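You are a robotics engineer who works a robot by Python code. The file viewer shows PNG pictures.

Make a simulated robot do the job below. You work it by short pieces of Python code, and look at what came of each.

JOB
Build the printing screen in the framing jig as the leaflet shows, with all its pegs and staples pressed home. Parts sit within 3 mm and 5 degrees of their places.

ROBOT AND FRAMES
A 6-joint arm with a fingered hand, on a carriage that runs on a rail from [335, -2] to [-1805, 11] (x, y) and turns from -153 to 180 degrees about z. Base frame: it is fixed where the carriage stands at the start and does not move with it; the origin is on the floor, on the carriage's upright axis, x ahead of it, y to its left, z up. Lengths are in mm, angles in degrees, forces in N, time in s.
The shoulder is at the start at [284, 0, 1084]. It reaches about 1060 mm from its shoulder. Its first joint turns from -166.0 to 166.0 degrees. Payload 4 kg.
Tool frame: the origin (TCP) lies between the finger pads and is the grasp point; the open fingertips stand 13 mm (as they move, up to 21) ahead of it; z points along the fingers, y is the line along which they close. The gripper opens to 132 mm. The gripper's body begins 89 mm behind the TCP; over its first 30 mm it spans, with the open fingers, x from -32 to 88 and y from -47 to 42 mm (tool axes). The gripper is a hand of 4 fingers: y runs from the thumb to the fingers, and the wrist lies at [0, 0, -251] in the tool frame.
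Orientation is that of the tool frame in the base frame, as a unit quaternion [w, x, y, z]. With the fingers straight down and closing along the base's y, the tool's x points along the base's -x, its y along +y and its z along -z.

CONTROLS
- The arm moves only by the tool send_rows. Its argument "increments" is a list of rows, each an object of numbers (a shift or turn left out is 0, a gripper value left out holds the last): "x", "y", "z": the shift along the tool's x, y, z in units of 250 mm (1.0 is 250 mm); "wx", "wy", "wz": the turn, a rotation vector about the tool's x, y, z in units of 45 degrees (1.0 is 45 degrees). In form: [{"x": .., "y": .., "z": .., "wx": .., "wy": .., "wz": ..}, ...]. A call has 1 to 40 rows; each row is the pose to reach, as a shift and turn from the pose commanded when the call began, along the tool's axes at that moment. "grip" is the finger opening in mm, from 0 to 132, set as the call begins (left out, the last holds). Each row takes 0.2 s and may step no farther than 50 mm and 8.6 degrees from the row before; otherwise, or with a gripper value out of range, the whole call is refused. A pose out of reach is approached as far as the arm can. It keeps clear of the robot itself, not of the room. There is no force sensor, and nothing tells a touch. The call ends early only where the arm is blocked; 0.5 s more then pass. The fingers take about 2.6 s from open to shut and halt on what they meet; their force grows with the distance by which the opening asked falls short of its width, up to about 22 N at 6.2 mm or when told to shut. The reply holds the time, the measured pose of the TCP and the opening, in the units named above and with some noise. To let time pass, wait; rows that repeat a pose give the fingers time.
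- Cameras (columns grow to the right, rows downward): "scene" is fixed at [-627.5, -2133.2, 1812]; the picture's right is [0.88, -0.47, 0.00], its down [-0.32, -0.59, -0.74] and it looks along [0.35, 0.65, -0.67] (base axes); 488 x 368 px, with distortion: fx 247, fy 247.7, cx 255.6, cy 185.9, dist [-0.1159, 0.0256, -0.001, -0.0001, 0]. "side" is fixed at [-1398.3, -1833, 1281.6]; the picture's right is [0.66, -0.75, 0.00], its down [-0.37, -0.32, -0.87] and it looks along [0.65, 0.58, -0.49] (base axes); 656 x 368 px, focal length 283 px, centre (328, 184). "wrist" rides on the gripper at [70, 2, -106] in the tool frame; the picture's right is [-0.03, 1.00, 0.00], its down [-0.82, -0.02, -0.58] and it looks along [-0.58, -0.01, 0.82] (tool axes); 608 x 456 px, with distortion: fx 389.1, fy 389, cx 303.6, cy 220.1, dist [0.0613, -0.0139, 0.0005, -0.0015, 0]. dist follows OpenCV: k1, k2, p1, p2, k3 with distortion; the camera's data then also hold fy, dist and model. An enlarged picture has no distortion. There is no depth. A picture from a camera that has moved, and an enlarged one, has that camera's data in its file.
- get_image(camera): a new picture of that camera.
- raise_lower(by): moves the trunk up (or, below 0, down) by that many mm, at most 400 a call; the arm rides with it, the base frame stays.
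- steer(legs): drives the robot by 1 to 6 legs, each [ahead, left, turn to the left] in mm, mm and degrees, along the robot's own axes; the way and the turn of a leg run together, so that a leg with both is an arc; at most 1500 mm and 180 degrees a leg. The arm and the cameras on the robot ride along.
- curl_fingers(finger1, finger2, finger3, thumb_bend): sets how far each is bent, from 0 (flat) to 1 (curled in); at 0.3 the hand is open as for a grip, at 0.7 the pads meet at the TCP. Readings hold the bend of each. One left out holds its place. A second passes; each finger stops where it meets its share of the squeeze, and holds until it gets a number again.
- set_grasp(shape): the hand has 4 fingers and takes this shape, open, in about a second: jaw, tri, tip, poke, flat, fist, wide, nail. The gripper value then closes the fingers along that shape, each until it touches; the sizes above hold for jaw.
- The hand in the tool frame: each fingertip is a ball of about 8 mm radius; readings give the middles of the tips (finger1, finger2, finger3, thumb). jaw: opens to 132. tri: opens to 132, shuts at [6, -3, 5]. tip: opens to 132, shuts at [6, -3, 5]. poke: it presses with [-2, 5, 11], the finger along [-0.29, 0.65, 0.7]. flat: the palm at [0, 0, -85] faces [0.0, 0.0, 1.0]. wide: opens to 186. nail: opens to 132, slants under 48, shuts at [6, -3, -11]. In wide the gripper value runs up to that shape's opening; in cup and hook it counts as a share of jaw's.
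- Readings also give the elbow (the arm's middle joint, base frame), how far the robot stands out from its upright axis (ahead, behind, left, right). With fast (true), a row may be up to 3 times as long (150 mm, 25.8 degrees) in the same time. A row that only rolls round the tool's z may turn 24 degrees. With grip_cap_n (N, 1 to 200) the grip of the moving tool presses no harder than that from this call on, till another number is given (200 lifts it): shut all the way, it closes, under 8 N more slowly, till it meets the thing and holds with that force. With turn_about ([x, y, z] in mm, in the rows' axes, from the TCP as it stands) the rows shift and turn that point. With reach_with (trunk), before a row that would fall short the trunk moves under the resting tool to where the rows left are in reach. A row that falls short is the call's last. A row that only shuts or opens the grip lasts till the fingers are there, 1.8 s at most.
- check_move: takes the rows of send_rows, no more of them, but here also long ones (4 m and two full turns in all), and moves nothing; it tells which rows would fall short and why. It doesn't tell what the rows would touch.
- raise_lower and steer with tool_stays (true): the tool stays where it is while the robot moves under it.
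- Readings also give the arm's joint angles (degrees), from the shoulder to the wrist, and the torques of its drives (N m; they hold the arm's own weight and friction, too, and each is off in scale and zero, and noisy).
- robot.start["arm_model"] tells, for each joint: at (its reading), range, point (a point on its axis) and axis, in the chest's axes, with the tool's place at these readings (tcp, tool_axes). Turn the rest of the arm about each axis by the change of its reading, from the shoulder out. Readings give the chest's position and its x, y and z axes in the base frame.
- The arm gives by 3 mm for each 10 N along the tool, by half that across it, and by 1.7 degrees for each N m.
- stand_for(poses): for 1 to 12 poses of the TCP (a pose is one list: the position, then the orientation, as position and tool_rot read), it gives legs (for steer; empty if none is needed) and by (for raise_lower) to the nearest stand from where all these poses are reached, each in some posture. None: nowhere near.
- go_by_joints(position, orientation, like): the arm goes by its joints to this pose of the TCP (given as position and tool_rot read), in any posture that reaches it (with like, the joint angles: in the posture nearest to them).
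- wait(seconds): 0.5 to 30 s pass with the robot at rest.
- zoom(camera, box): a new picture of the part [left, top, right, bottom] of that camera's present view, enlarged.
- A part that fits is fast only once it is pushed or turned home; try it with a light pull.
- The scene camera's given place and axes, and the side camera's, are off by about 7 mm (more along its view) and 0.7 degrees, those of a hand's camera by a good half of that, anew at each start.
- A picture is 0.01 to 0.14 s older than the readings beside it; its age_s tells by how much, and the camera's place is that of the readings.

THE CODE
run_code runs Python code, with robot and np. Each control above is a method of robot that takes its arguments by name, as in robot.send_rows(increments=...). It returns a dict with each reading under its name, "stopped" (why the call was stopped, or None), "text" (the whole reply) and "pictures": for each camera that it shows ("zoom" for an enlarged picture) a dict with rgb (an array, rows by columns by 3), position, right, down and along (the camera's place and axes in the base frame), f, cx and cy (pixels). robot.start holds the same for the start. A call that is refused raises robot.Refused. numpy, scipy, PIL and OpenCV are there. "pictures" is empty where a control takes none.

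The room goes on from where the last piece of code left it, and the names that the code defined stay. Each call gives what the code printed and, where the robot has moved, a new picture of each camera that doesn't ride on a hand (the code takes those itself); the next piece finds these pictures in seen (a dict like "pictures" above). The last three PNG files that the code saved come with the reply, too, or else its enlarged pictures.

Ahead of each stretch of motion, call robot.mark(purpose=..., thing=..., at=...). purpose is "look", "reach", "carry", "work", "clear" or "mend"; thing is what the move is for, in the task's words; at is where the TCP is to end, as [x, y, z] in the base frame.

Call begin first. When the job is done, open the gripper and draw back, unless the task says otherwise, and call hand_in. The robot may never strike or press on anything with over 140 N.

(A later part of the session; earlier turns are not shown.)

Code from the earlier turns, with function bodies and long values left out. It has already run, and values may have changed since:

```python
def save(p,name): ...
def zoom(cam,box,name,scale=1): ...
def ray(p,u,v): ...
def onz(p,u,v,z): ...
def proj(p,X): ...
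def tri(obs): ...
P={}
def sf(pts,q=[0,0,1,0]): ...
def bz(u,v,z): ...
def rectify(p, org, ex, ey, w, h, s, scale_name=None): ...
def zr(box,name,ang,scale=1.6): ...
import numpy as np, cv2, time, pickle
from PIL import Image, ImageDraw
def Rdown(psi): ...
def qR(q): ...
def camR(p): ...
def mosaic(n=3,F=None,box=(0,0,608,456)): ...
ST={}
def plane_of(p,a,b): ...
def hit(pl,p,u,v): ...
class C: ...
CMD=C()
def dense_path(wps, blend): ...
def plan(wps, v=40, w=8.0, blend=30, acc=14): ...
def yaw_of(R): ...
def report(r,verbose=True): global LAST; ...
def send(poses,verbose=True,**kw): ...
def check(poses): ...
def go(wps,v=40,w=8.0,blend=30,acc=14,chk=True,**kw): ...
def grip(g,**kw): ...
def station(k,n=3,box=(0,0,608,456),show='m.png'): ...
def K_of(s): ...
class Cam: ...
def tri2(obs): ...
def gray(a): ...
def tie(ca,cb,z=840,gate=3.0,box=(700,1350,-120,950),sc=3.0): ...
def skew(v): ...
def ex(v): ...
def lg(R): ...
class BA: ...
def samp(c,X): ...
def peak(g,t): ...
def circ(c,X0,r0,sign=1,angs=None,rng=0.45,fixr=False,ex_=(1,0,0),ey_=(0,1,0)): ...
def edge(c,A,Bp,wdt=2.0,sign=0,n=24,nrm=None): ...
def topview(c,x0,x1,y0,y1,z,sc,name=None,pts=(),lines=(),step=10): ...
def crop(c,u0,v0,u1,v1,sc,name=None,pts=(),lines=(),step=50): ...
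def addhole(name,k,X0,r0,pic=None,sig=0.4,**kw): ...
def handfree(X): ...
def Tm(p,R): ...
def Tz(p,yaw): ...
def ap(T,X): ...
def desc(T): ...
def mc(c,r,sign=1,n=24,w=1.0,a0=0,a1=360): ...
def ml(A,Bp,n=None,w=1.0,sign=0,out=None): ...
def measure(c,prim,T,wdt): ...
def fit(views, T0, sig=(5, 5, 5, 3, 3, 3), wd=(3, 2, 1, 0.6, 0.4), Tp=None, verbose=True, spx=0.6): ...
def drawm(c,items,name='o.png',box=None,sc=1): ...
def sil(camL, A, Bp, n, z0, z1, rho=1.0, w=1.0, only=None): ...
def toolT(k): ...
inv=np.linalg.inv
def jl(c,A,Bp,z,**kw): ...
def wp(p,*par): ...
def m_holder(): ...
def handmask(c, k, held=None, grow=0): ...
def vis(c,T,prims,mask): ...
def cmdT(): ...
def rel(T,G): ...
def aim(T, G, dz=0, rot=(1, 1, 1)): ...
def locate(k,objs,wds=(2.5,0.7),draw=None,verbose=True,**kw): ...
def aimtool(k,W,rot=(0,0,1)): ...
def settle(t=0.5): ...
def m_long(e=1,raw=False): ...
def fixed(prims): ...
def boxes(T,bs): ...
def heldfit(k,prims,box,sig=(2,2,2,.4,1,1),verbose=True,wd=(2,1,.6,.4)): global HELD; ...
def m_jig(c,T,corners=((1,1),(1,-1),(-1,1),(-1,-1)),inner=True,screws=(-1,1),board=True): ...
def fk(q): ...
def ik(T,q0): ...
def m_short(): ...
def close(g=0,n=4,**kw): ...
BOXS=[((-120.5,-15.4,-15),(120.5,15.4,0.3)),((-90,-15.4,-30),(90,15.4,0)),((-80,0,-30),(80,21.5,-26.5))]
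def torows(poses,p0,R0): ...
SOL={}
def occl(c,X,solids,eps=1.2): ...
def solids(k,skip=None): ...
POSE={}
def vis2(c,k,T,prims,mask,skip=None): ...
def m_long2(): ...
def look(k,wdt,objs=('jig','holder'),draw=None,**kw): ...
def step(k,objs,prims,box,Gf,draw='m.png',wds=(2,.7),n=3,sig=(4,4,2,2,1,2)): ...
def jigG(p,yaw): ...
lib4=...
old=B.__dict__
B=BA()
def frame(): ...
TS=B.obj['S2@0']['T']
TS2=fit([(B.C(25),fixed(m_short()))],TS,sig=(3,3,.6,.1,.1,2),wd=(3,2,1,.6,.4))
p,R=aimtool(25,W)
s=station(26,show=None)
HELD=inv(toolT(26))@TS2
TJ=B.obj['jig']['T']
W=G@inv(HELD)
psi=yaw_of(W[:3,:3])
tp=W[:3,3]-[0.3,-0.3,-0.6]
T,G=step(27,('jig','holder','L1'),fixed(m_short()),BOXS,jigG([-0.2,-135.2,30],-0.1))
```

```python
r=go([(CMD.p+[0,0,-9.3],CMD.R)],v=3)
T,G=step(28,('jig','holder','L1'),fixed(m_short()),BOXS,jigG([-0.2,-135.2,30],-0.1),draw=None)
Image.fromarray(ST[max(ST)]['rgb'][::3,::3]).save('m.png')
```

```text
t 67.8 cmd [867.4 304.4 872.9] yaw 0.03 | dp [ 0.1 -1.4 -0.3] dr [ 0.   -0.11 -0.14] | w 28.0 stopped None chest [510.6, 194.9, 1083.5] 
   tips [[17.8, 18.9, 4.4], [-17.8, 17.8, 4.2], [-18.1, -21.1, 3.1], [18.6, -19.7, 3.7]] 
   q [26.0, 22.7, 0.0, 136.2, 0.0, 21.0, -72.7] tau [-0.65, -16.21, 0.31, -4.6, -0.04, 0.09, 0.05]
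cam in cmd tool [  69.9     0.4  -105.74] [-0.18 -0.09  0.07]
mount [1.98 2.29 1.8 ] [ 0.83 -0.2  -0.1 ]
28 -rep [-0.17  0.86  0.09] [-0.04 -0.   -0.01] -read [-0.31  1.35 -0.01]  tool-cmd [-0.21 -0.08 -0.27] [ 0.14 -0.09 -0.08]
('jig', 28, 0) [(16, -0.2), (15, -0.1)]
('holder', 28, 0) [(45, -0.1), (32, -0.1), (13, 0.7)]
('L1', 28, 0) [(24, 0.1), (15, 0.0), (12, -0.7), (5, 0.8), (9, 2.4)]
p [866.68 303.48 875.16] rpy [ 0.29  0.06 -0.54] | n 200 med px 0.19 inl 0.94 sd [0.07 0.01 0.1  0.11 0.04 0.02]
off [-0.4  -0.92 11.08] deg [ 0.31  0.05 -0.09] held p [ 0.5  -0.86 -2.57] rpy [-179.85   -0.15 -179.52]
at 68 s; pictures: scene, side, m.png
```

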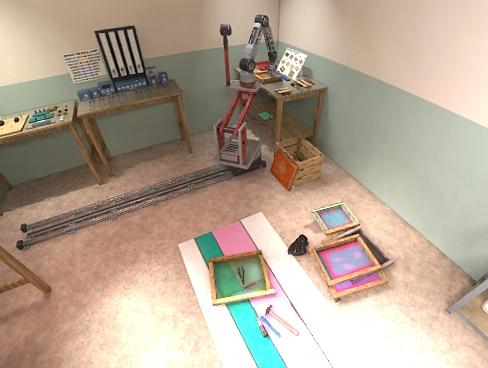

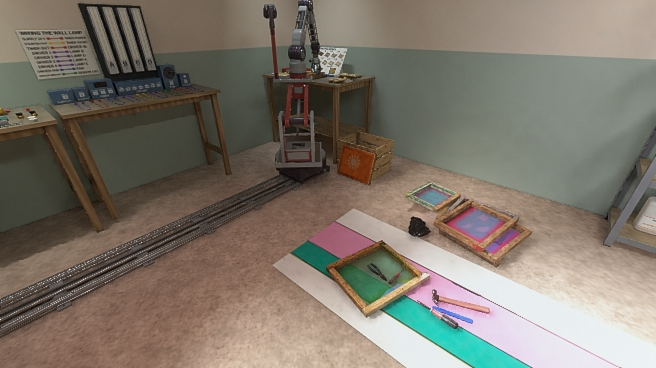

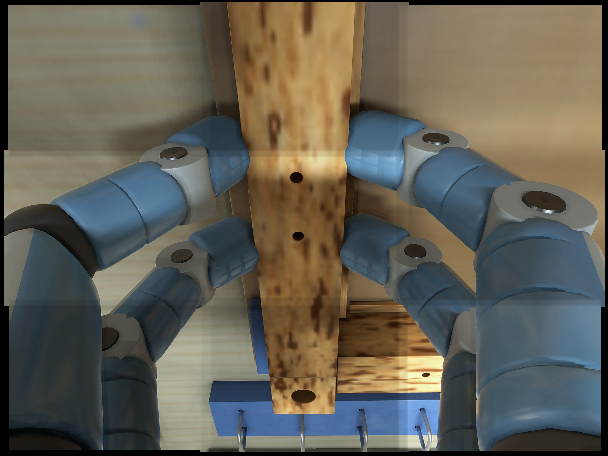

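```python
r=go([(CMD.p+[0.2,1.1,-0.3],CMD.R),(CMD.p+[0.2,1.1,-5.5],CMD.R)],v=[1.0,2.5],blend=0.3)
if r['position'][2]-CMD.p[2]<2.5:
    r=go([(CMD.p+[0,0,-6.9],CMD.R)],v=2.5)
T,G=step(29,('jig','holder','L1'),fixed(m_short()),BOXS,jigG([-0.2,-135.2,30],-0.1),draw=None)
Image.fromarray(ST[max(ST)]['rgb'][::2,::2]).save('m.png')
```

```text
t 68.9 cmd [867.6 305.5 867.4] yaw 0.03 | dp [-0.1  0.2 -0.8] dr [ 0.   -0.11 -0.14] | w 28.0 stopped None chest [510.5, 194.8, 1083.5] 
   tips [[17.8, 18.9, 4.4], [-17.8, 17.8, 4.2], [-18.1, -21.1, 3.1], [18.6, -19.7, 3.7]] 
   q [25.8, 23.4, 0.0, 136.3, 0.0, 20.2, -72.5] tau [-0.66, -16.23, 0.4, -4.27, 0.0, 0.04, 0.01]
t 69.8 cmd [867.6 305.5 860.5] yaw 0.03 | dp [-0.3  0.4  1. ] dr [ 0.   -0.11 -0.14] | w 28.0 stopped None chest [510.4, 194.8, 1083.6] 
   tips [[17.8, 18.9, 4.4], [-17.8, 17.8, 4.2], [-18.1, -21.1, 3.1], [18.6, -19.7, 3.7]] 
   q [25.8, 24.4, 0.0, 136.4, 0.0, 19.2, -72.4] tau [-1.26, -15.17, 0.11, -3.92, -0.13, 0.07, 0.13]
cam in cmd tool [  70.4     1.6  -105.94] [-0.01 -0.13  0.18]
mount [1.96 2.28 1.8 ] [ 0.83 -0.2  -0.1 ]
29 -rep [0.05 0.3  0.98] [ 0.02 -0.01  0.04] -read [-0.09 -0.08 -0.15]  tool-cmd [-0.39  0.28  0.89] [ 0.03 -0.14 -0.13]
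('jig', 29, 0) [(16, -2.4), (2, 0.9), (2, 1.8), (18, 0.5)]
('holder', 29, 0) [(5, -2.4), (45, -0.0), (13, 0.1)]
('L1', 29, 0) [(6, 0.4), (14, 0.3), (14, -0.5), (6, 0.8), (9, 1.3)]
p [866.68 304.96 864.07] rpy [-0.02  0.03 -0.58] | n 201 med px 0.19 inl 0.95 sd [0.07 0.01 0.1  0.11 0.04 0.02]
off [-0.39  0.58 -0.  ] deg [-0.    0.02 -0.13] held p [ 0.52 -0.85 -2.73] rpy [ 179.95   -0.17 -179.53]
at 70 s; pictures: scene, side, m.png
```

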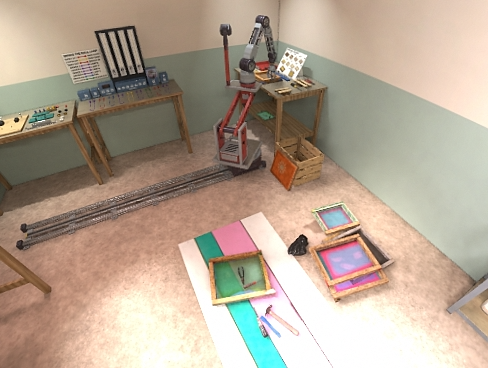

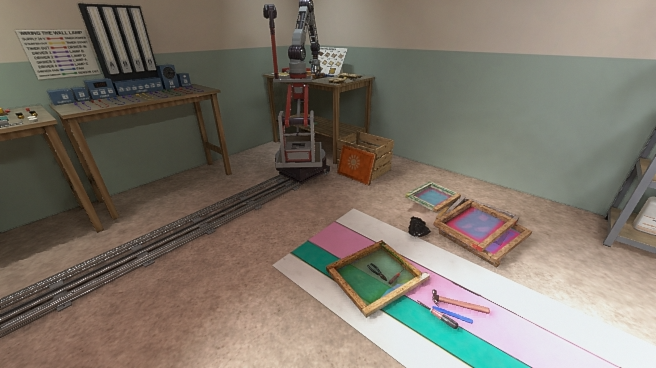

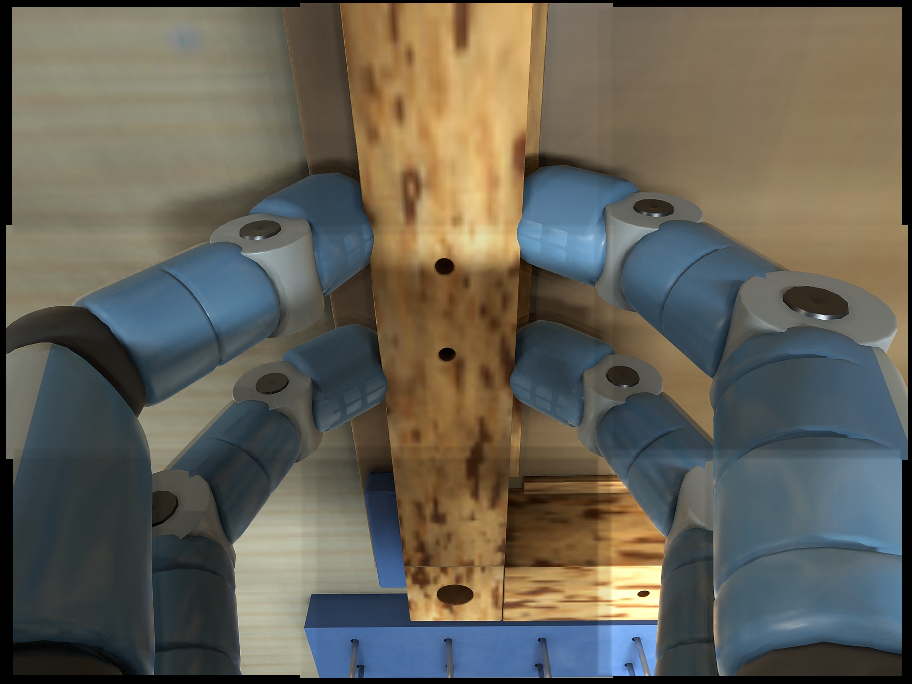

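```python
def cyl(c,T,r,z0,z1,n=6,w=1.0):
    o=ap(inv(T),c.p);D=np.hypot(o[0],o[1]);a0=np.arctan2(o[1],o[0]);da=np.arccos(min(1,r/D));out=[]
    for s_ in (1,-1):
        d=np.array([np.cos(a0+s_*da),np.sin(a0+s_*da),0]);out.append(ml(d*r+[0,0,z0],d*r+[0,0,z1],n=n,w=w,out=d))
    return out,np.degrees(a0)
PG=dict(rs=5.0,rh=8.0,ls=29.,lh=15.,f=1.5)
def m_peg(c,T,shaft=True,top=True,base=True):
    g=PG;L=g['ls']+g['lh'];pr=[]
    h,a0=cyl(c,T,g['rh'],g['ls']+1.5,L-3);pr+=[wp(q,('prh',q['out'][0])) for q in h]
    if shaft:
        s_,_=cyl(c,T,g['rs'],3,g['ls']-12);pr+=[wp(q,('prs',q['out'][0])) for q in s_]
    if top:
        q=mc((0,0,L-.3),g['rh']-.6,sign=0,n=12,a0=a0+120,a1=a0+240);pr.append(wp(q,('ptz',(0,0,1))))
    q=mc((0,0,g['ls']+.2),g['rh']-.1,sign=0,n=12,a0=a0-60,a1=a0+60);pr.append(wp(q,('phz',(0,0,1))))
    if base:
        q=mc((0,0,.2),g['rs']-.3,sign=0,n=10,a0=a0-60,a1=a0+60,w=.3);pr.append(q)
    return pr
ZT=B.levz['bartop']-30
def tr(obs): return tri2([(B.C(k,pic),uv) for k,pic,uv in obs])
pp=P['w1pegs'];h=lambda u,v:(u/2-.25,v/2-.25)
print('P1 top',tr([(1,pp,h(723,455)),(7,None,(580,1240)),(6,None,(595,1178))]))
print('P2 top',tr([(1,pp,h(1002,698)),(5,None,(675,1120)),(19,None,(1208,1280))]))
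c=B.C(1,pp)
for n,uv in dict(P1=(723,455),P2=(1002,698),P3=(207,562),P4=(585,780)).items(): print(n,c.onz(h(*uv),ZT+44))
for n,uv in dict(P1=(680,285),P2=(948,527),P3=(192,392)).items(): print(n,'base',c.onz(h(*uv),ZT))
a=crop(B.C(7),500,1000,700,1300,3);b=crop(B.C(19),1110,1050,1310,1350,3);Image.fromarray(np.hstack([a,b])).save('t1.png')
```

```text
P1 top (array([1030.93,  559.37,  858.55]), [0.6675588360756103, 2.282434045490667, 1.9409533176101599])
P2 top (array([1036.26,  632.43,  859.57]), [0.7499448800788533, 1.3699627666040077, 0.8422314875342335])
P1 [1027.27  552.93  865.71]
P2 [1033.09  625.74  865.71]
P3 [1094.6   512.04  865.71]
P4 [1089.77  591.72  865.71]
P1 base [1030.79  558.85  821.71]
P2 base [1037.03  633.64  821.71]
P3 base [1099.63  517.48  821.71]
at 70 s; pictures: t1.png
```

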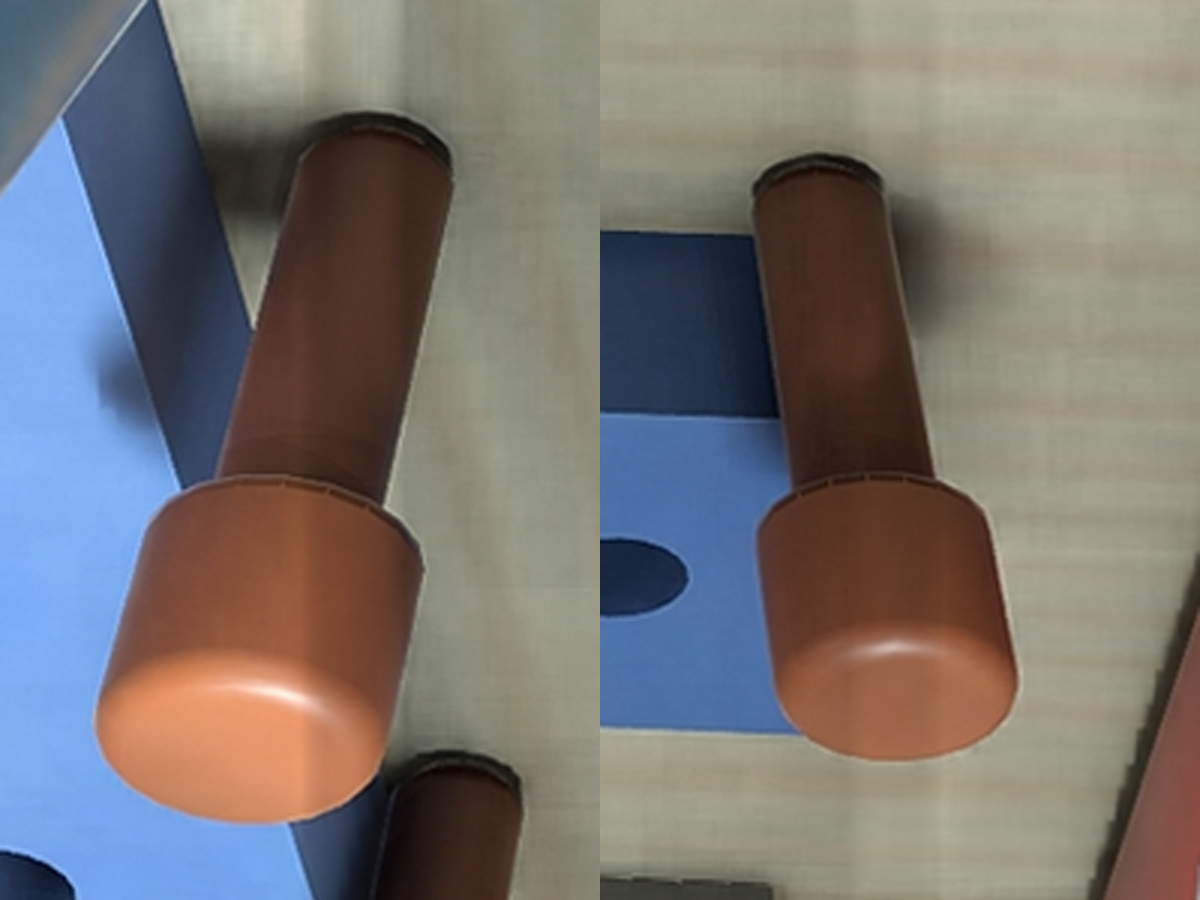

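```python
PG.update(rs=5.,rh=7.5,ls=26.,lh=12.)
for pn in ('prh','prs','ptz','phz'): B.par[pn]=[0,1.]
BOXP=[((-7,-7,26),(7,7,38)),((-4.5,-4.5,0),(4.5,4.5,26))]
for n,X in dict(P1=(1030.9,559.2),P2=(1036.6,633),P3=(1099.2,517.5),P4=(1094,598.5)).items():
    B.obj[n+'@0']=dict(T=Tz(list(X)+[ZT],0),lev=('bartop',-30,0.1),sl=0.05);POSE.pop(n+'@0',None);SOL[n+'@0']=(BOXP,0,1e9)
def lookpeg(k,n,wdt,pic=None,tag=0,**kw):
    c=B.C(k,pic);T=B.obj[n]['T'];mk=handmask(c,k,None,grow=-1.5)
    sv=SOL.pop(n,None);pr=vis2(c,k,T,m_peg(c,T,**kw),mk)
    if sv: SOL[n]=sv
    B.see(n,k,pr,wdt,pic,tag);return c,(T,fixed(pr))
SOL['holder']=([((-22,-200,-15),(22,200,0))],0,1e9)
for wdt in (2,1.2,.7):
    items=[]
    for n in ('P1@0','P2@0','P3@0','P4@0'): c,it=lookpeg(1,n,wdt,pp);items.append(it)
    for k in (6,7): c7,it7=lookpeg(k,'P1@0',wdt)
    for k in (5,19,20): lookpeg(k,'P2@0',wdt)
    B.solve(it=7,verbose=wdt<1)
for key,rr in B.eres.items():
    if key[0][0]=='P': print(key,[(len(r),round(float(np.median(r)),1)) if len(r) else None for r in rr])
for n in ('P1@0','P2@0','P3@0','P4@0'): print(n,desc(B.obj[n]['T']))
drawm(c,items,'o.png',sc=2);drawm(c7,[it7],'o2.png',box=(500,1000,700,1300),sc=3);
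```

```text
obs 1052 median e 0.23 outl 63 mount t [1.97 2.28 1.8 ] +- [0.13 0.14 0.14] r [ 0.83 -0.2  -0.1 ] +- [0.02 0.03 0.03]
levels {'bartop': 851.72}
par {'jc': 0.54, 'scr': 1.2, 'bx': -0.12, 'by': -0.16, 'hw': 0.02, 'hl': 0.03, 'je': 0.53, 'sr': 0.32, 'sw': -0.06, 'lw': -0.18, 'lz': -1.9, 'sh': -0.35, 'jh': -0.16, 'jw': 0.23, 'lws': -0.12, 'prh': 0.25, 'prs': -0.29, 'ptz': 0.89, 'phz': 1.18}
('P1@0', 1, 0) [(6, -3.4), (6, -3.1), (6, -3.1), (6, -2.0), (12, -2.0), (12, -2.9), (10, -1.1)]
('P2@0', 1, 0) [(6, -3.2), (6, -4.8), (6, -2.4), (6, -2.9), (12, -2.9), (12, -2.5), (10, -1.1)]
('P3@0', 1, 0) [(6, -6.0), (6, -5.4), (6, -3.0), (6, -3.3), (12, -3.9), (12, -5.2), (6, -2.5)]
('P4@0', 1, 0) [(6, -9.5), (6, -9.0), (6, -5.0), (2, -5.5), (12, -6.0), (12, -7.6)]
('P1@0', 6, 0) [(6, -5.4), (6, -5.9), (6, -3.6), (6, -3.6), (12, -3.3), (12, -5.0), (10, -2.5)]
('P1@0', 7, 0) [(6, -6.2), (6, -5.9), (6, -4.1), (6, -3.6), (12, -3.3), (12, -5.9), (10, -3.0)]
('P2@0', 5, 0) [(6, -4.6), (6, -5.9), (6, -1.4), (6, -3.6), (12, -3.3), (12, -3.9), (10, -1.7)]
('P2@0', 19, 0) [(6, -6.9), (6, -5.3), (6, -5.3), (6, -3.3), (12, -4.3), (12, -3.8), (10, -1.5)]
('P2@0', 20, 0) [(6, -7.2), (3, -5.3), (6, -5.5), (6, -2.6), (9, -4.4), (12, -3.8), (10, -1.5)]
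P1@0 p [1030.67  558.95  821.72] rpy [-0.   -0.   42.25]
P2@0 p [1036.49  632.84  821.75] rpy [-0.    0.   17.24]
P3@0 p [1099.22  517.19  821.72] rpy [ -0.     0.   -55.05]
P4@0 p [1094.07  598.53  821.72] rpy [-0.   0.  -6.5]
at 70 s; pictures: o.png, o2.png
```

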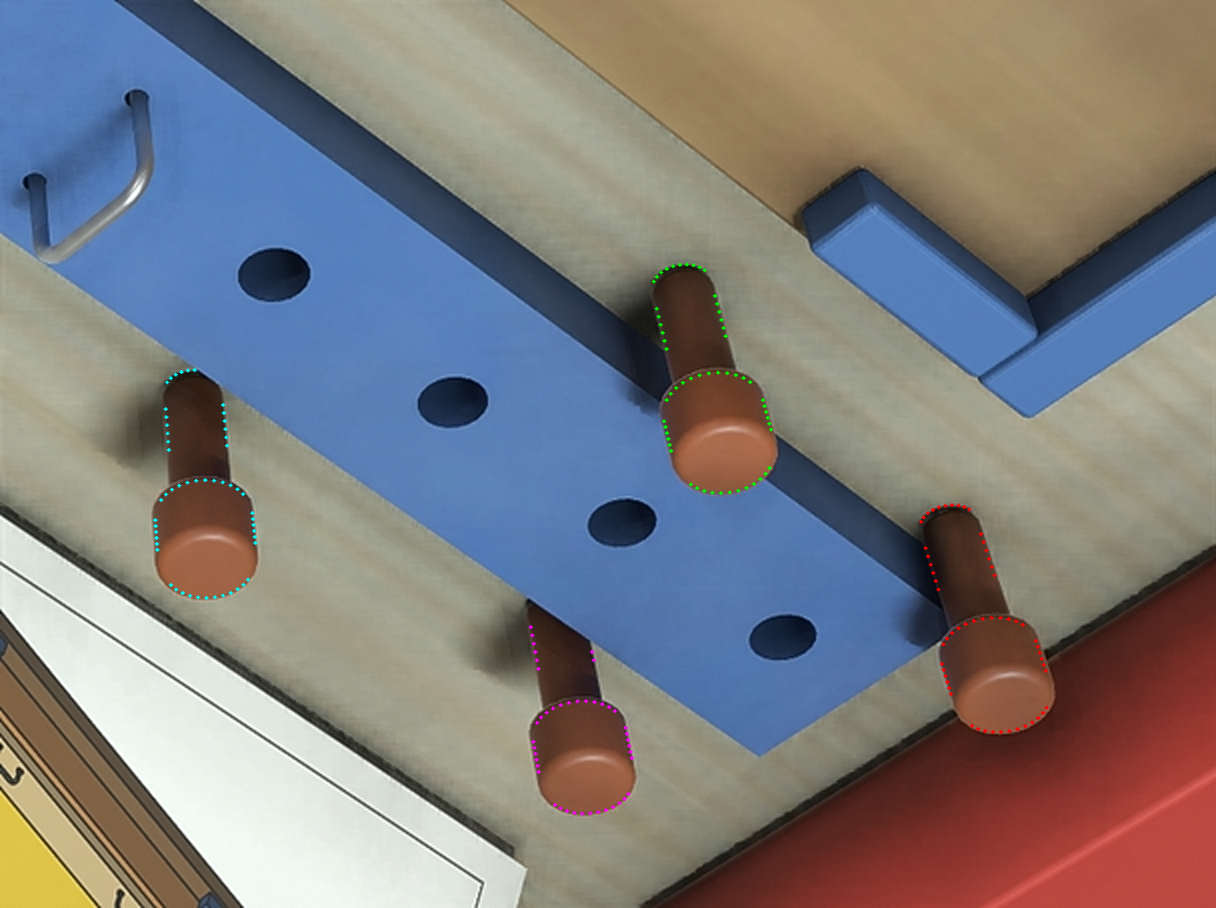

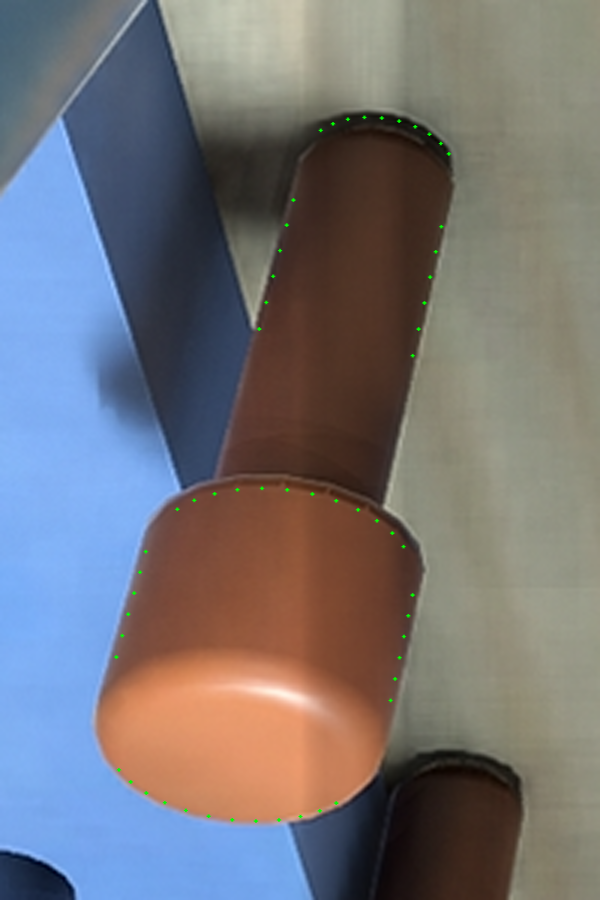

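```python
lib4=lib4.replace("                if o.get('lev'):\n","                if o.get('yaw0'): put([o['T'][1,0]/1e-4],[obi[on]+5],[[1e4]])\n                if o.get('lev'):\n")
old=B.__dict__;exec(lib4);B=BA();B.__dict__.update(old)
for n in ('P1@0','P2@0','P3@0','P4@0'): B.obj[n]['yaw0']=True;B.obj[n]['T'][:3,:3]=np.eye(3)
for pn in ('prh','prs','ptz','phz'): B.par[pn]=[0,1.]
PG.update(rh=8.)
for wdt in (1.5,1.,.6):
    items=[]
    for n in ('P1@0','P2@0','P3@0','P4@0'): c,it=lookpeg(1,n,wdt,pp,base=False);items.append(it)
    for k in (6,7): c7,it7=lookpeg(k,'P1@0',wdt,base=False)
    for k in (5,19,20): lookpeg(k,'P2@0',wdt,base=False)
    B.solve(it=7,verbose=wdt<1)
for key,rr in B.eres.items():
    if key[0][0]=='P': print(key,[(len(r),round(float(np.median(r)),1)) if len(r) else None for r in rr])
for n in ('P1@0','P2@0','P3@0','P4@0'): print(n,desc(B.obj[n]['T']))
drawm(c7,[(it7[0],fixed(m_peg(c7,it7[0])))],'o2.png',box=(500,1000,700,1300),sc=3);
```

```text
obs 1052 median e 0.23 outl 63 mount t [1.97 2.28 1.8 ] +- [0.13 0.14 0.14] r [ 0.83 -0.2  -0.1 ] +- [0.02 0.03 0.03]
levels {'bartop': 851.71}
par {'jc': 0.54, 'scr': 1.2, 'bx': -0.12, 'by': -0.17, 'hw': 0.02, 'hl': 0.04, 'je': 0.53, 'sr': 0.32, 'sw': -0.06, 'lw': -0.18, 'lz': -1.9, 'sh': -0.36, 'jh': -0.17, 'jw': 0.23, 'lws': -0.12, 'prh': -0.08, 'prs': -0.09, 'ptz': 0.93, 'phz': 1.15}
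('P1@0', 1, 0) [(6, 0.2), (6, -0.1), (6, -0.5), (6, -0.1), (12, -0.2), (12, -0.1)]
('P2@0', 1, 0) [(6, 0.2), (6, -0.6), (6, -0.3), (6, 0.0), (12, -0.1), (12, -0.4)]
('P3@0', 1, 0) [(6, -0.0), (6, 0.1), (6, 0.8), (6, 0.1), (12, 0.1), (12, 0.3)]
('P4@0', 1, 0) [(6, 0.0), (6, 0.3), (6, 1.0), (2, 0.1), (12, 0.0), (12, 0.2)]
('P1@0', 6, 0) [(6, 0.3), (6, -0.0), (6, 0.1), (6, 0.1), (12, -0.1), (12, -0.1)]
('P1@0', 7, 0) [(6, 0.1), (6, 0.1), (6, -0.1), (6, 0.2), (12, 0.0), (12, 0.1)]
('P2@0', 5, 0) [(6, -0.5), (6, -0.4), (6, 0.9), (6, 0.2), (12, 0.0), (12, 0.1)]
('P2@0', 19, 0) [(6, 0.1), (6, -0.3), (6, -0.5), (6, -0.5), (12, -0.0), (12, 0.1)]
('P2@0', 20, 0) [(6, -0.0), (3, -0.2), (6, -0.6), (6, 0.3), (9, -0.1), (12, 0.3)]
P1@0 p [1030.5   558.53  821.69] rpy [-0.   -0.01 -0.  ]
P2@0 p [1036.28  632.6   821.76] rpy [-0.01 -0.   -0.  ]
P3@0 p [1099.09  516.86  821.71] rpy [ 0.  0. -0.]
P4@0 p [1093.97  598.18  821.71] rpy [ 0.  0. -0.]
at 70 s; pictures: o2.png
```

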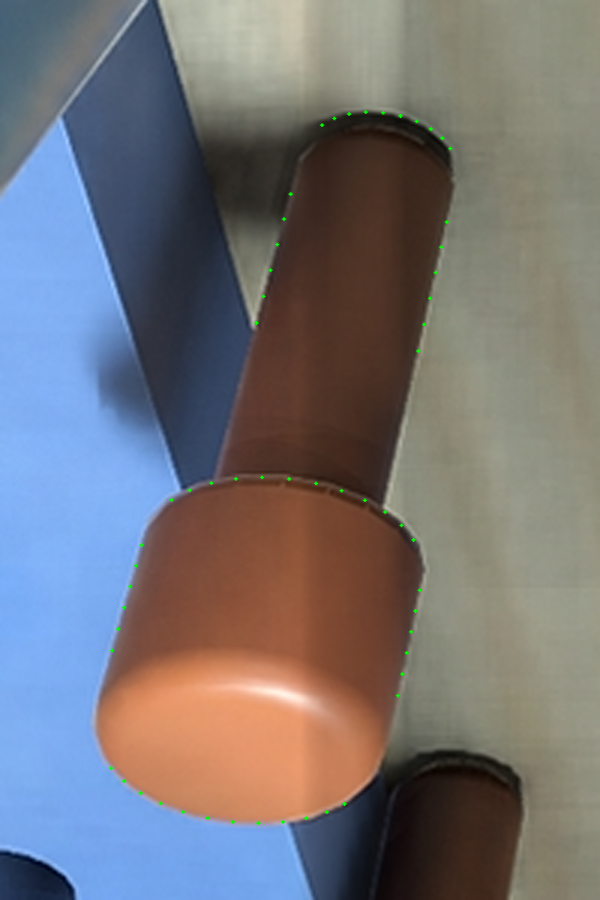

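```python
PG.update(rs=4.92,rh=7.92,ls=27.1,lh=11.85)
B.par['prh'][0]=0;B.par['prs'][0]=0;B.par['ptz'][0]=0;B.par['phz'][0]=0
for key in [k for k in B.eo if k[0][0]=='P']: B.eo.pop(key)
for n in ('P1@0','P2@0','P3@0','P4@0'): lookpeg(1,n,.6,pp,base=False)
for k in (6,7): lookpeg(k,'P1@0',.6,base=False)
for k in (5,19,20): lookpeg(k,'P2@0',.6,base=False)
BOXP=[((-7,-7,27),(7,7,39)),((-4.5,-4.5,0),(4.5,4.5,27))]
B.obj['S2']=dict(T=Tz(T[:3,3],-0.58),lev=('bartop',12,0.2))
robot.mark(purpose='clear',thing='second short frame bar',at=list((CMD.p+[0,0,50]).round(1)))
r=robot.set_grasp(shape='tri');report(r)
s=station(30,show='m0.png');B.add_station(30,s);SOL['S2']=(BOXS,30,1e9)
locate(30,('jig','holder','L1','S2'),wds=(1.5,.7));frame()
X=B.obj['P1@0']['T'][:3,3];tp=np.array([X[0]+6,X[1]+3,915])
robot.mark(purpose='reach',thing='first peg',at=[tp[0],tp[1],862])
r=go([(CMD.p+[0,0,70],CMD.R),([960,450,950],Rdown(0)),(tp,Rdown(0))],v=[24,36,26],blend=35,grip=40)
s=station(31);B.add_station(31,s)
```

```text
t 70.7 cmd [867.6 305.5 860.5] yaw 0.03 | dp [ 0.1  0.3 -1.1] dr [ 0.   -0.11 -0.14] | w 121.2 stopped None chest [510.5, 194.8, 1083.5] 
   tips [[18.0, 68.9, 6.9], [-18.2, 68.7, 5.8], [-17.7, -70.9, 6.1], [18.2, -72.0, 5.5]] 
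   q [25.7, 24.6, 0.0, 136.4, 0.0, 18.9, -72.4] tau [-0.98, -16.6, 0.13, -4.24, 0.03, 0.15, 0.03]
cam in cmd tool [  70.1     1.6  -105.74] [-0.09 -0.12  0.14]
mount [1.96 2.27 1.8 ] [ 0.83 -0.2  -0.1 ]
30 -rep [ 0.02  0.22 -0.5 ] [0.01 0.01 0.02] -read [-0.27  0.09  0.23]  tool-cmd [-0.18  0.36 -0.83] [ 0.09 -0.11 -0.12]
('jig', 30, 0) [(16, -2.1), (2, 0.7), (2, 1.9), (8, -0.6), (44, -0.2)]
('holder', 30, 0) [None, (48, -0.1), (13, 0.3)]
('L1', 30, 0) [(24, 0.2), (17, 0.1), (18, -0.7), (21, 0.2), (2, 1.2)]
('S2', 30, 0) [(24, 0.2), (24, 0.1), (24, 0.2), (48, -0.1), (48, 0.2), (9, -0.1), (41, -0.3)]
L1 off [ 0.17 -0.26 -0.2 ] deg [0.04 0.01 0.1 ]
L2 off [-0.93  0.52 -0.37] deg [ 0.01 -0.01  0.01]
S1 off [-0.35 -0.72 -0.24] deg [ 0.01 -0.   -0.17]
S2 off [-0.4   0.13 -0.24] deg [ 0.02 -0.01 -0.04]
t 74.2 cmd [1036.5  561.5  915. ] yaw -0.00 | dp [-0.3 -0.8  0.7] dr [ 0.    0.   -0.11] | w 39.6 stopped None chest [510.5, 194.8, 1083.6] 
   tips [[18.5, 28.1, 5.3], [-17.7, 28.4, 5.2], [-17.7, -28.3, 4.8], [18.3, -28.4, 4.3]] 
   q [8.2, 43.4, 0.0, 84.5, -0.1, 52.1, -54.9] tau [-0.52, -26.45, 0.22, -7.54, 0.05, 0.04, 0.03]
cam in cmd tool [  69.21    1.19 -106.3 ] [-0.04 -0.07  0.1 ]
at 74 s; pictures: scene, side, m0.png, m.png
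```

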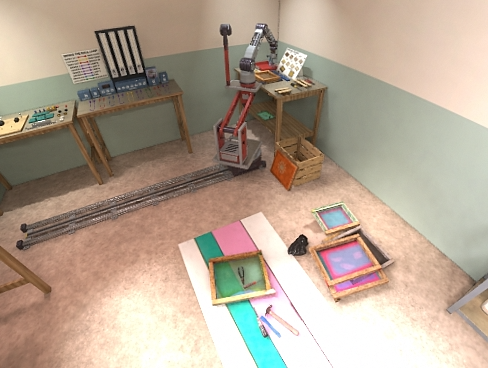

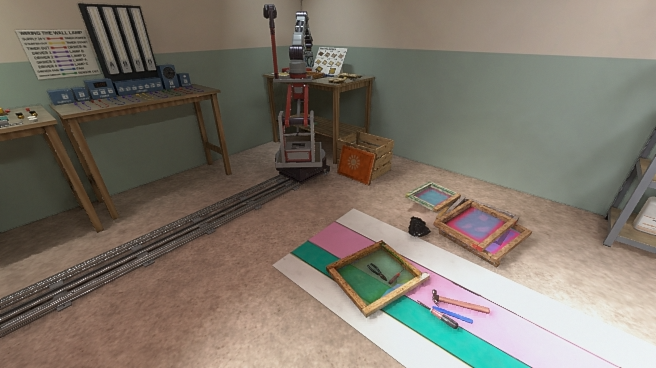

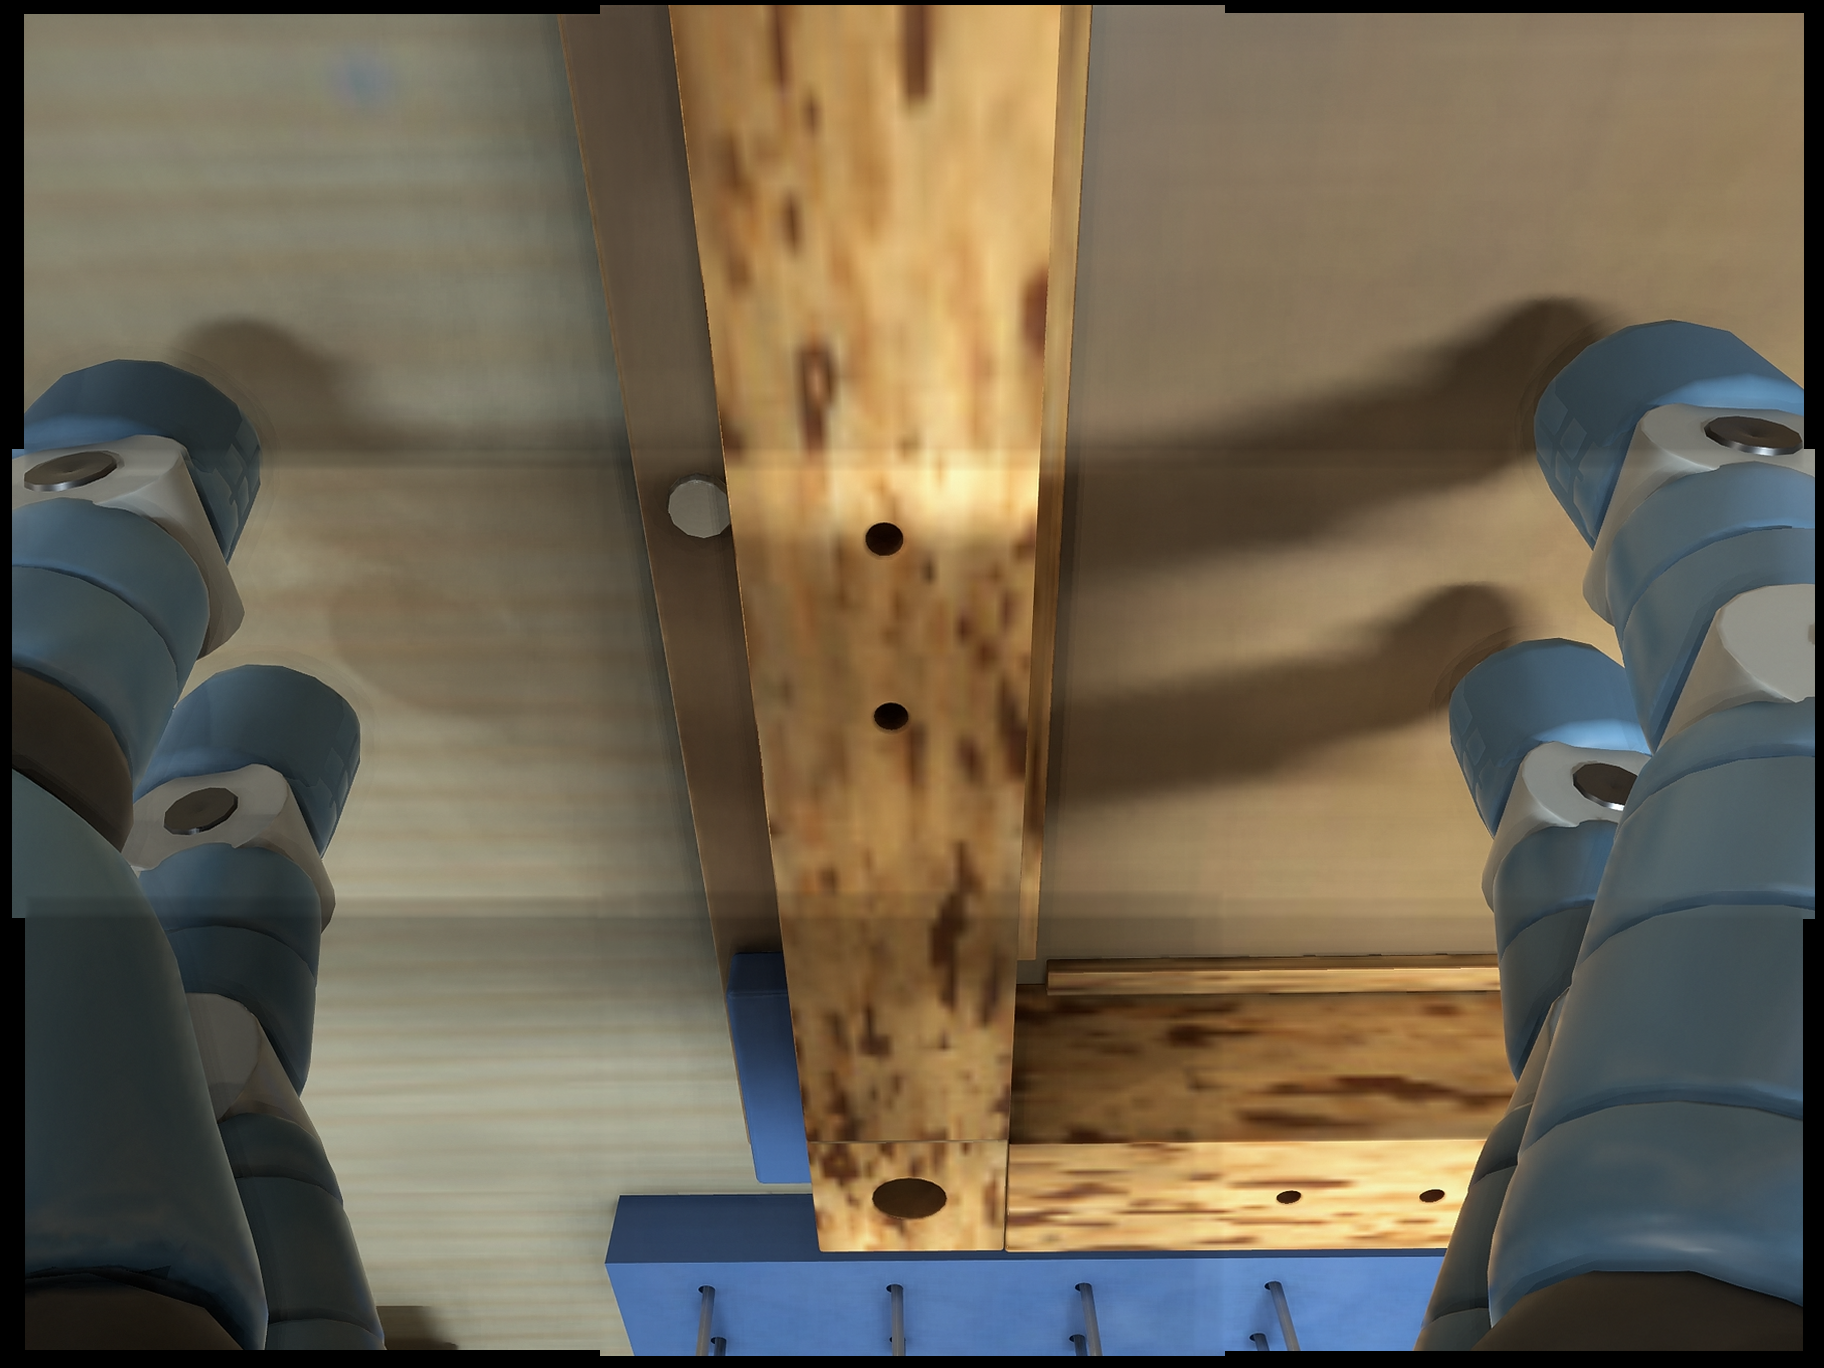

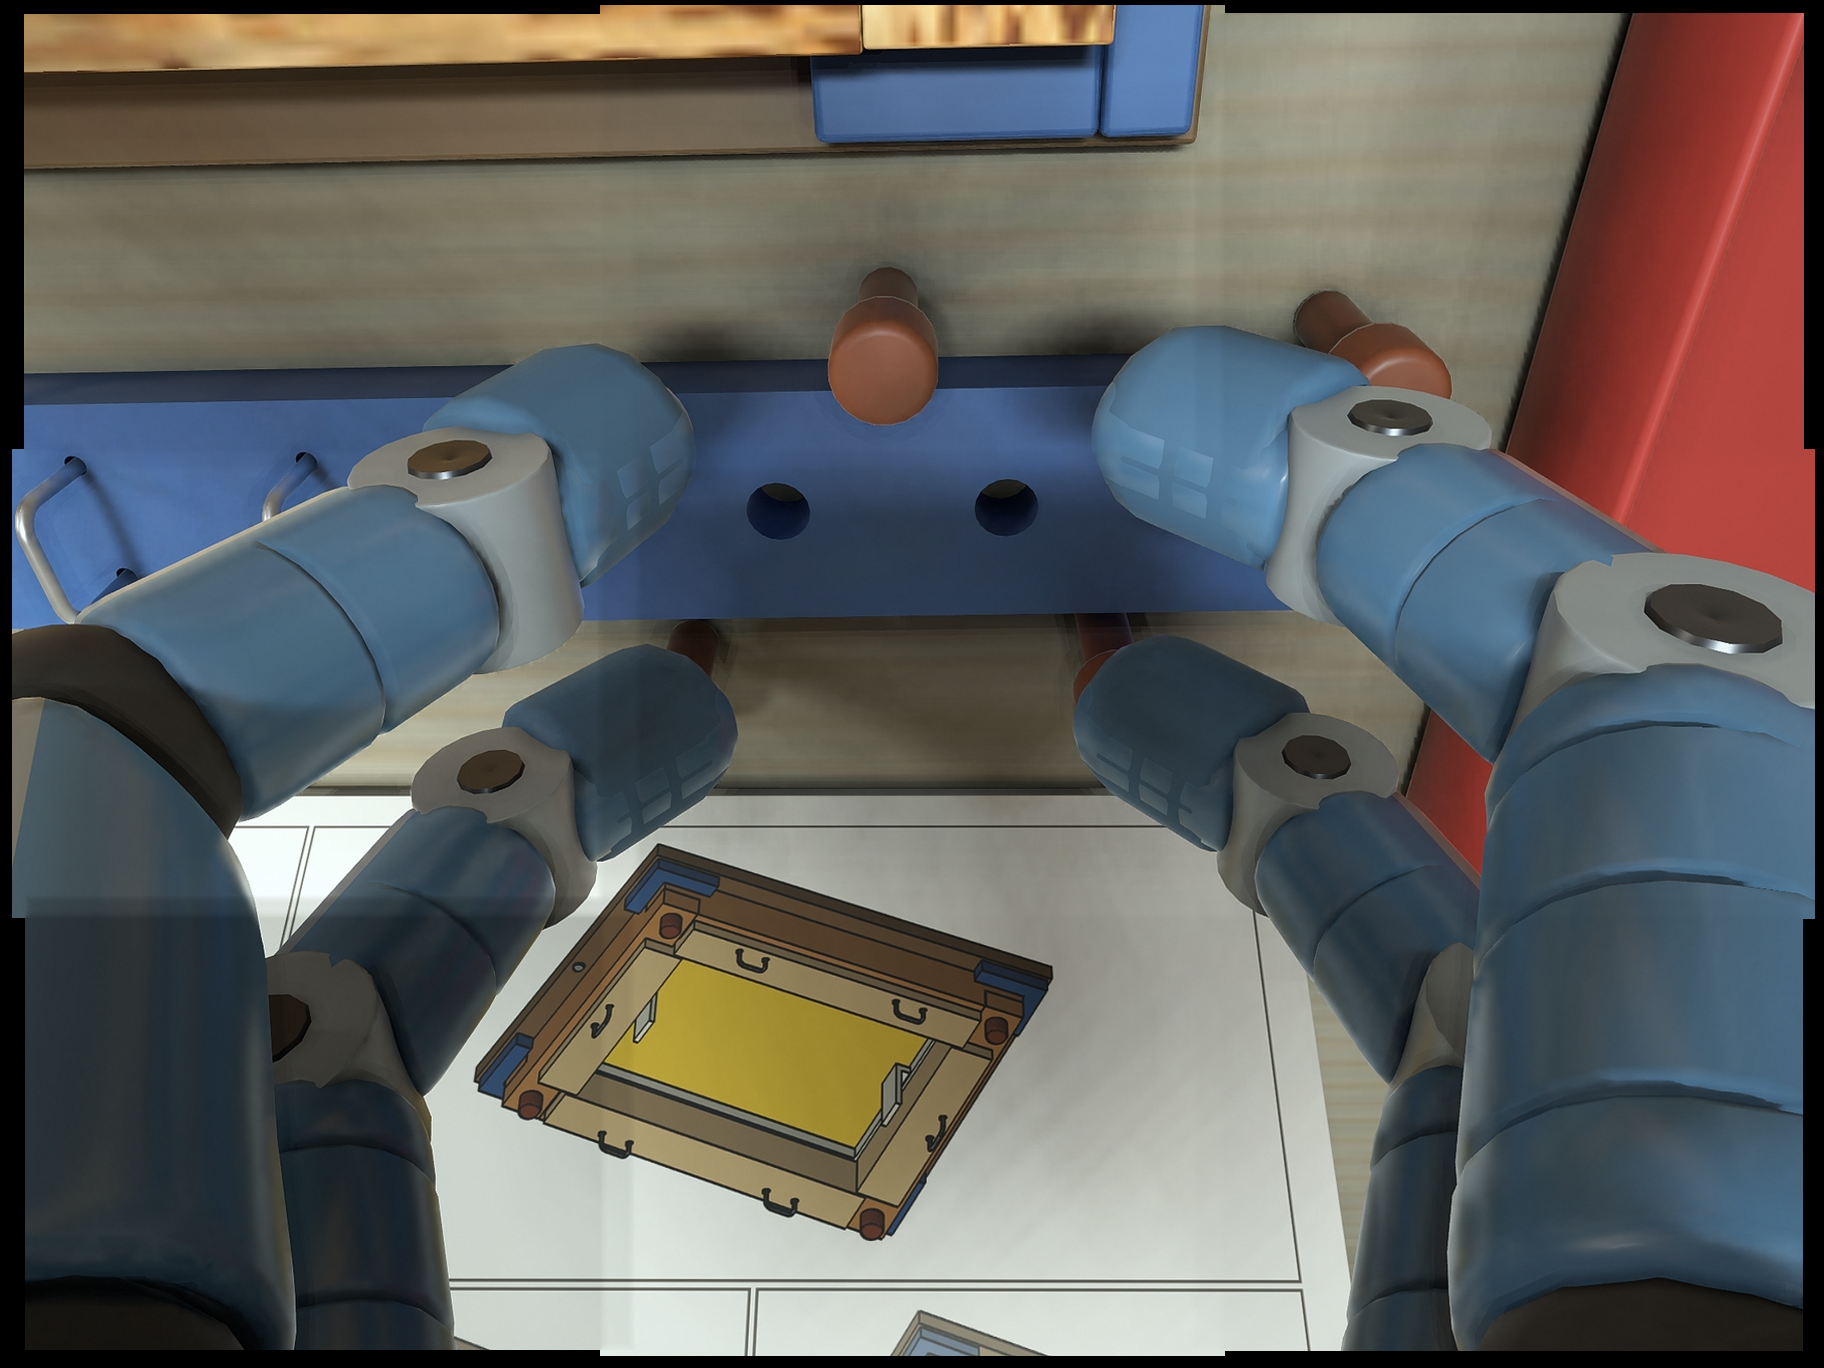

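```python
def locp(k,objs,pegs,wds=(2.5,.7),draw=None):
    for wdt in wds:
        look(k,wdt,objs,draw=draw)
        for n in pegs: lookpeg(k,n,wdt,base=False)
        B.solve(it=7,verbose=False)
    B.show([k]);B.eshow([k])
locp(31,('jig','holder','L1','S1'),('P1@0',))
X=B.obj['P1@0']['T'][:3,3];print(X,ap(inv(toolT(31)),X+[0,0,39]))
W=Tm(X+[18,0,38.7],Rdown(0));p,R=aimtool(31,W);p=0.5*p+0.5*(W[:3,3]-[0.3,-0.4,-0.6]);print(p)
robot.mark(purpose='reach',thing='first peg',at=list(p.round(1)))
r=go([(p+[0,0,25],CMD.R),(p,CMD.R)],v=[14,8],blend=10)
s=station(32,show=None);B.add_station(32,s)
locp(32,('jig','holder'),('P1@0',),draw='m.png')
print(ap(inv(toolT(32)),B.obj['P1@0']['T'][:3,3]+[0,0,39]))
```

```text
31 -rep [-0.53  0.19 -0.43] [-0.03  0.01  0.06] -read [ 0.37  0.66 -0.96]  tool-cmd [ 0.06 -0.15 -0.26] [ 0.01 -0.06 -0.04]
('jig', 31, 0) [(5, -0.2), (16, 0.1), (4, -0.9), (39, 0.0)]
('holder', 31, 0) [(24, -0.4), (24, -0.4), (40, -0.1), (31, 0.2)]
('L1', 31, 0) [(34, -0.2)]
('S1', 31, 0) [(9, -0.1)]
('P1@0', 31, 0) [(6, -0.6), (6, 0.2), (4, -0.3), (4, -0.5), (12, -0.0), (12, -0.6)]
[1030.57  558.55  821.72] [ 6.06 -2.83 54.01]
[1048.39  558.82  860.85]
t 75.8 cmd [1048.4  558.8  860.8] yaw -0.00 | dp [ 0.2 -1.2 -0.1] dr [ 0.   -0.11 -0.11] | w 39.6 stopped None chest [510.5, 194.8, 1083.5] 
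   tips [[18.5, 28.1, 5.3], [-17.7, 28.4, 5.2], [-17.7, -28.3, 4.8], [18.3, -28.4, 4.3]] 
   q [9.1, 48.5, 0.0, 83.9, 0.0, 47.6, -55.7] tau [-1.02, -26.79, -0.08, -7.46, -0.02, 0.05, 0.11]
cam in cmd tool [  70.99    0.48 -105.35] [-0.06  0.01  0.1 ]
32 -rep [0.88 0.13 0.28] [-0.01 -0.06  0.02] -read [-0.53  0.32 -0.36]  tool-cmd [-0.32 -0.9  -0.51] [ 0.05 -0.05 -0.08]
('jig', 32, 0) [(2, -0.5), (16, -0.1), (4, -0.3), (26, 0.1)]
('holder', 32, 0) [(21, -0.6), (19, -0.4), (13, 0.3), (16, -0.0)]
('P1@0', 32, 0) [(6, -0.8), (6, -0.8), (5, -0.8), (5, -0.2), (12, -0.5), (12, 0.7)]
[17.54  0.56 -0.41]
at 76 s; pictures: scene, side, m.png
```

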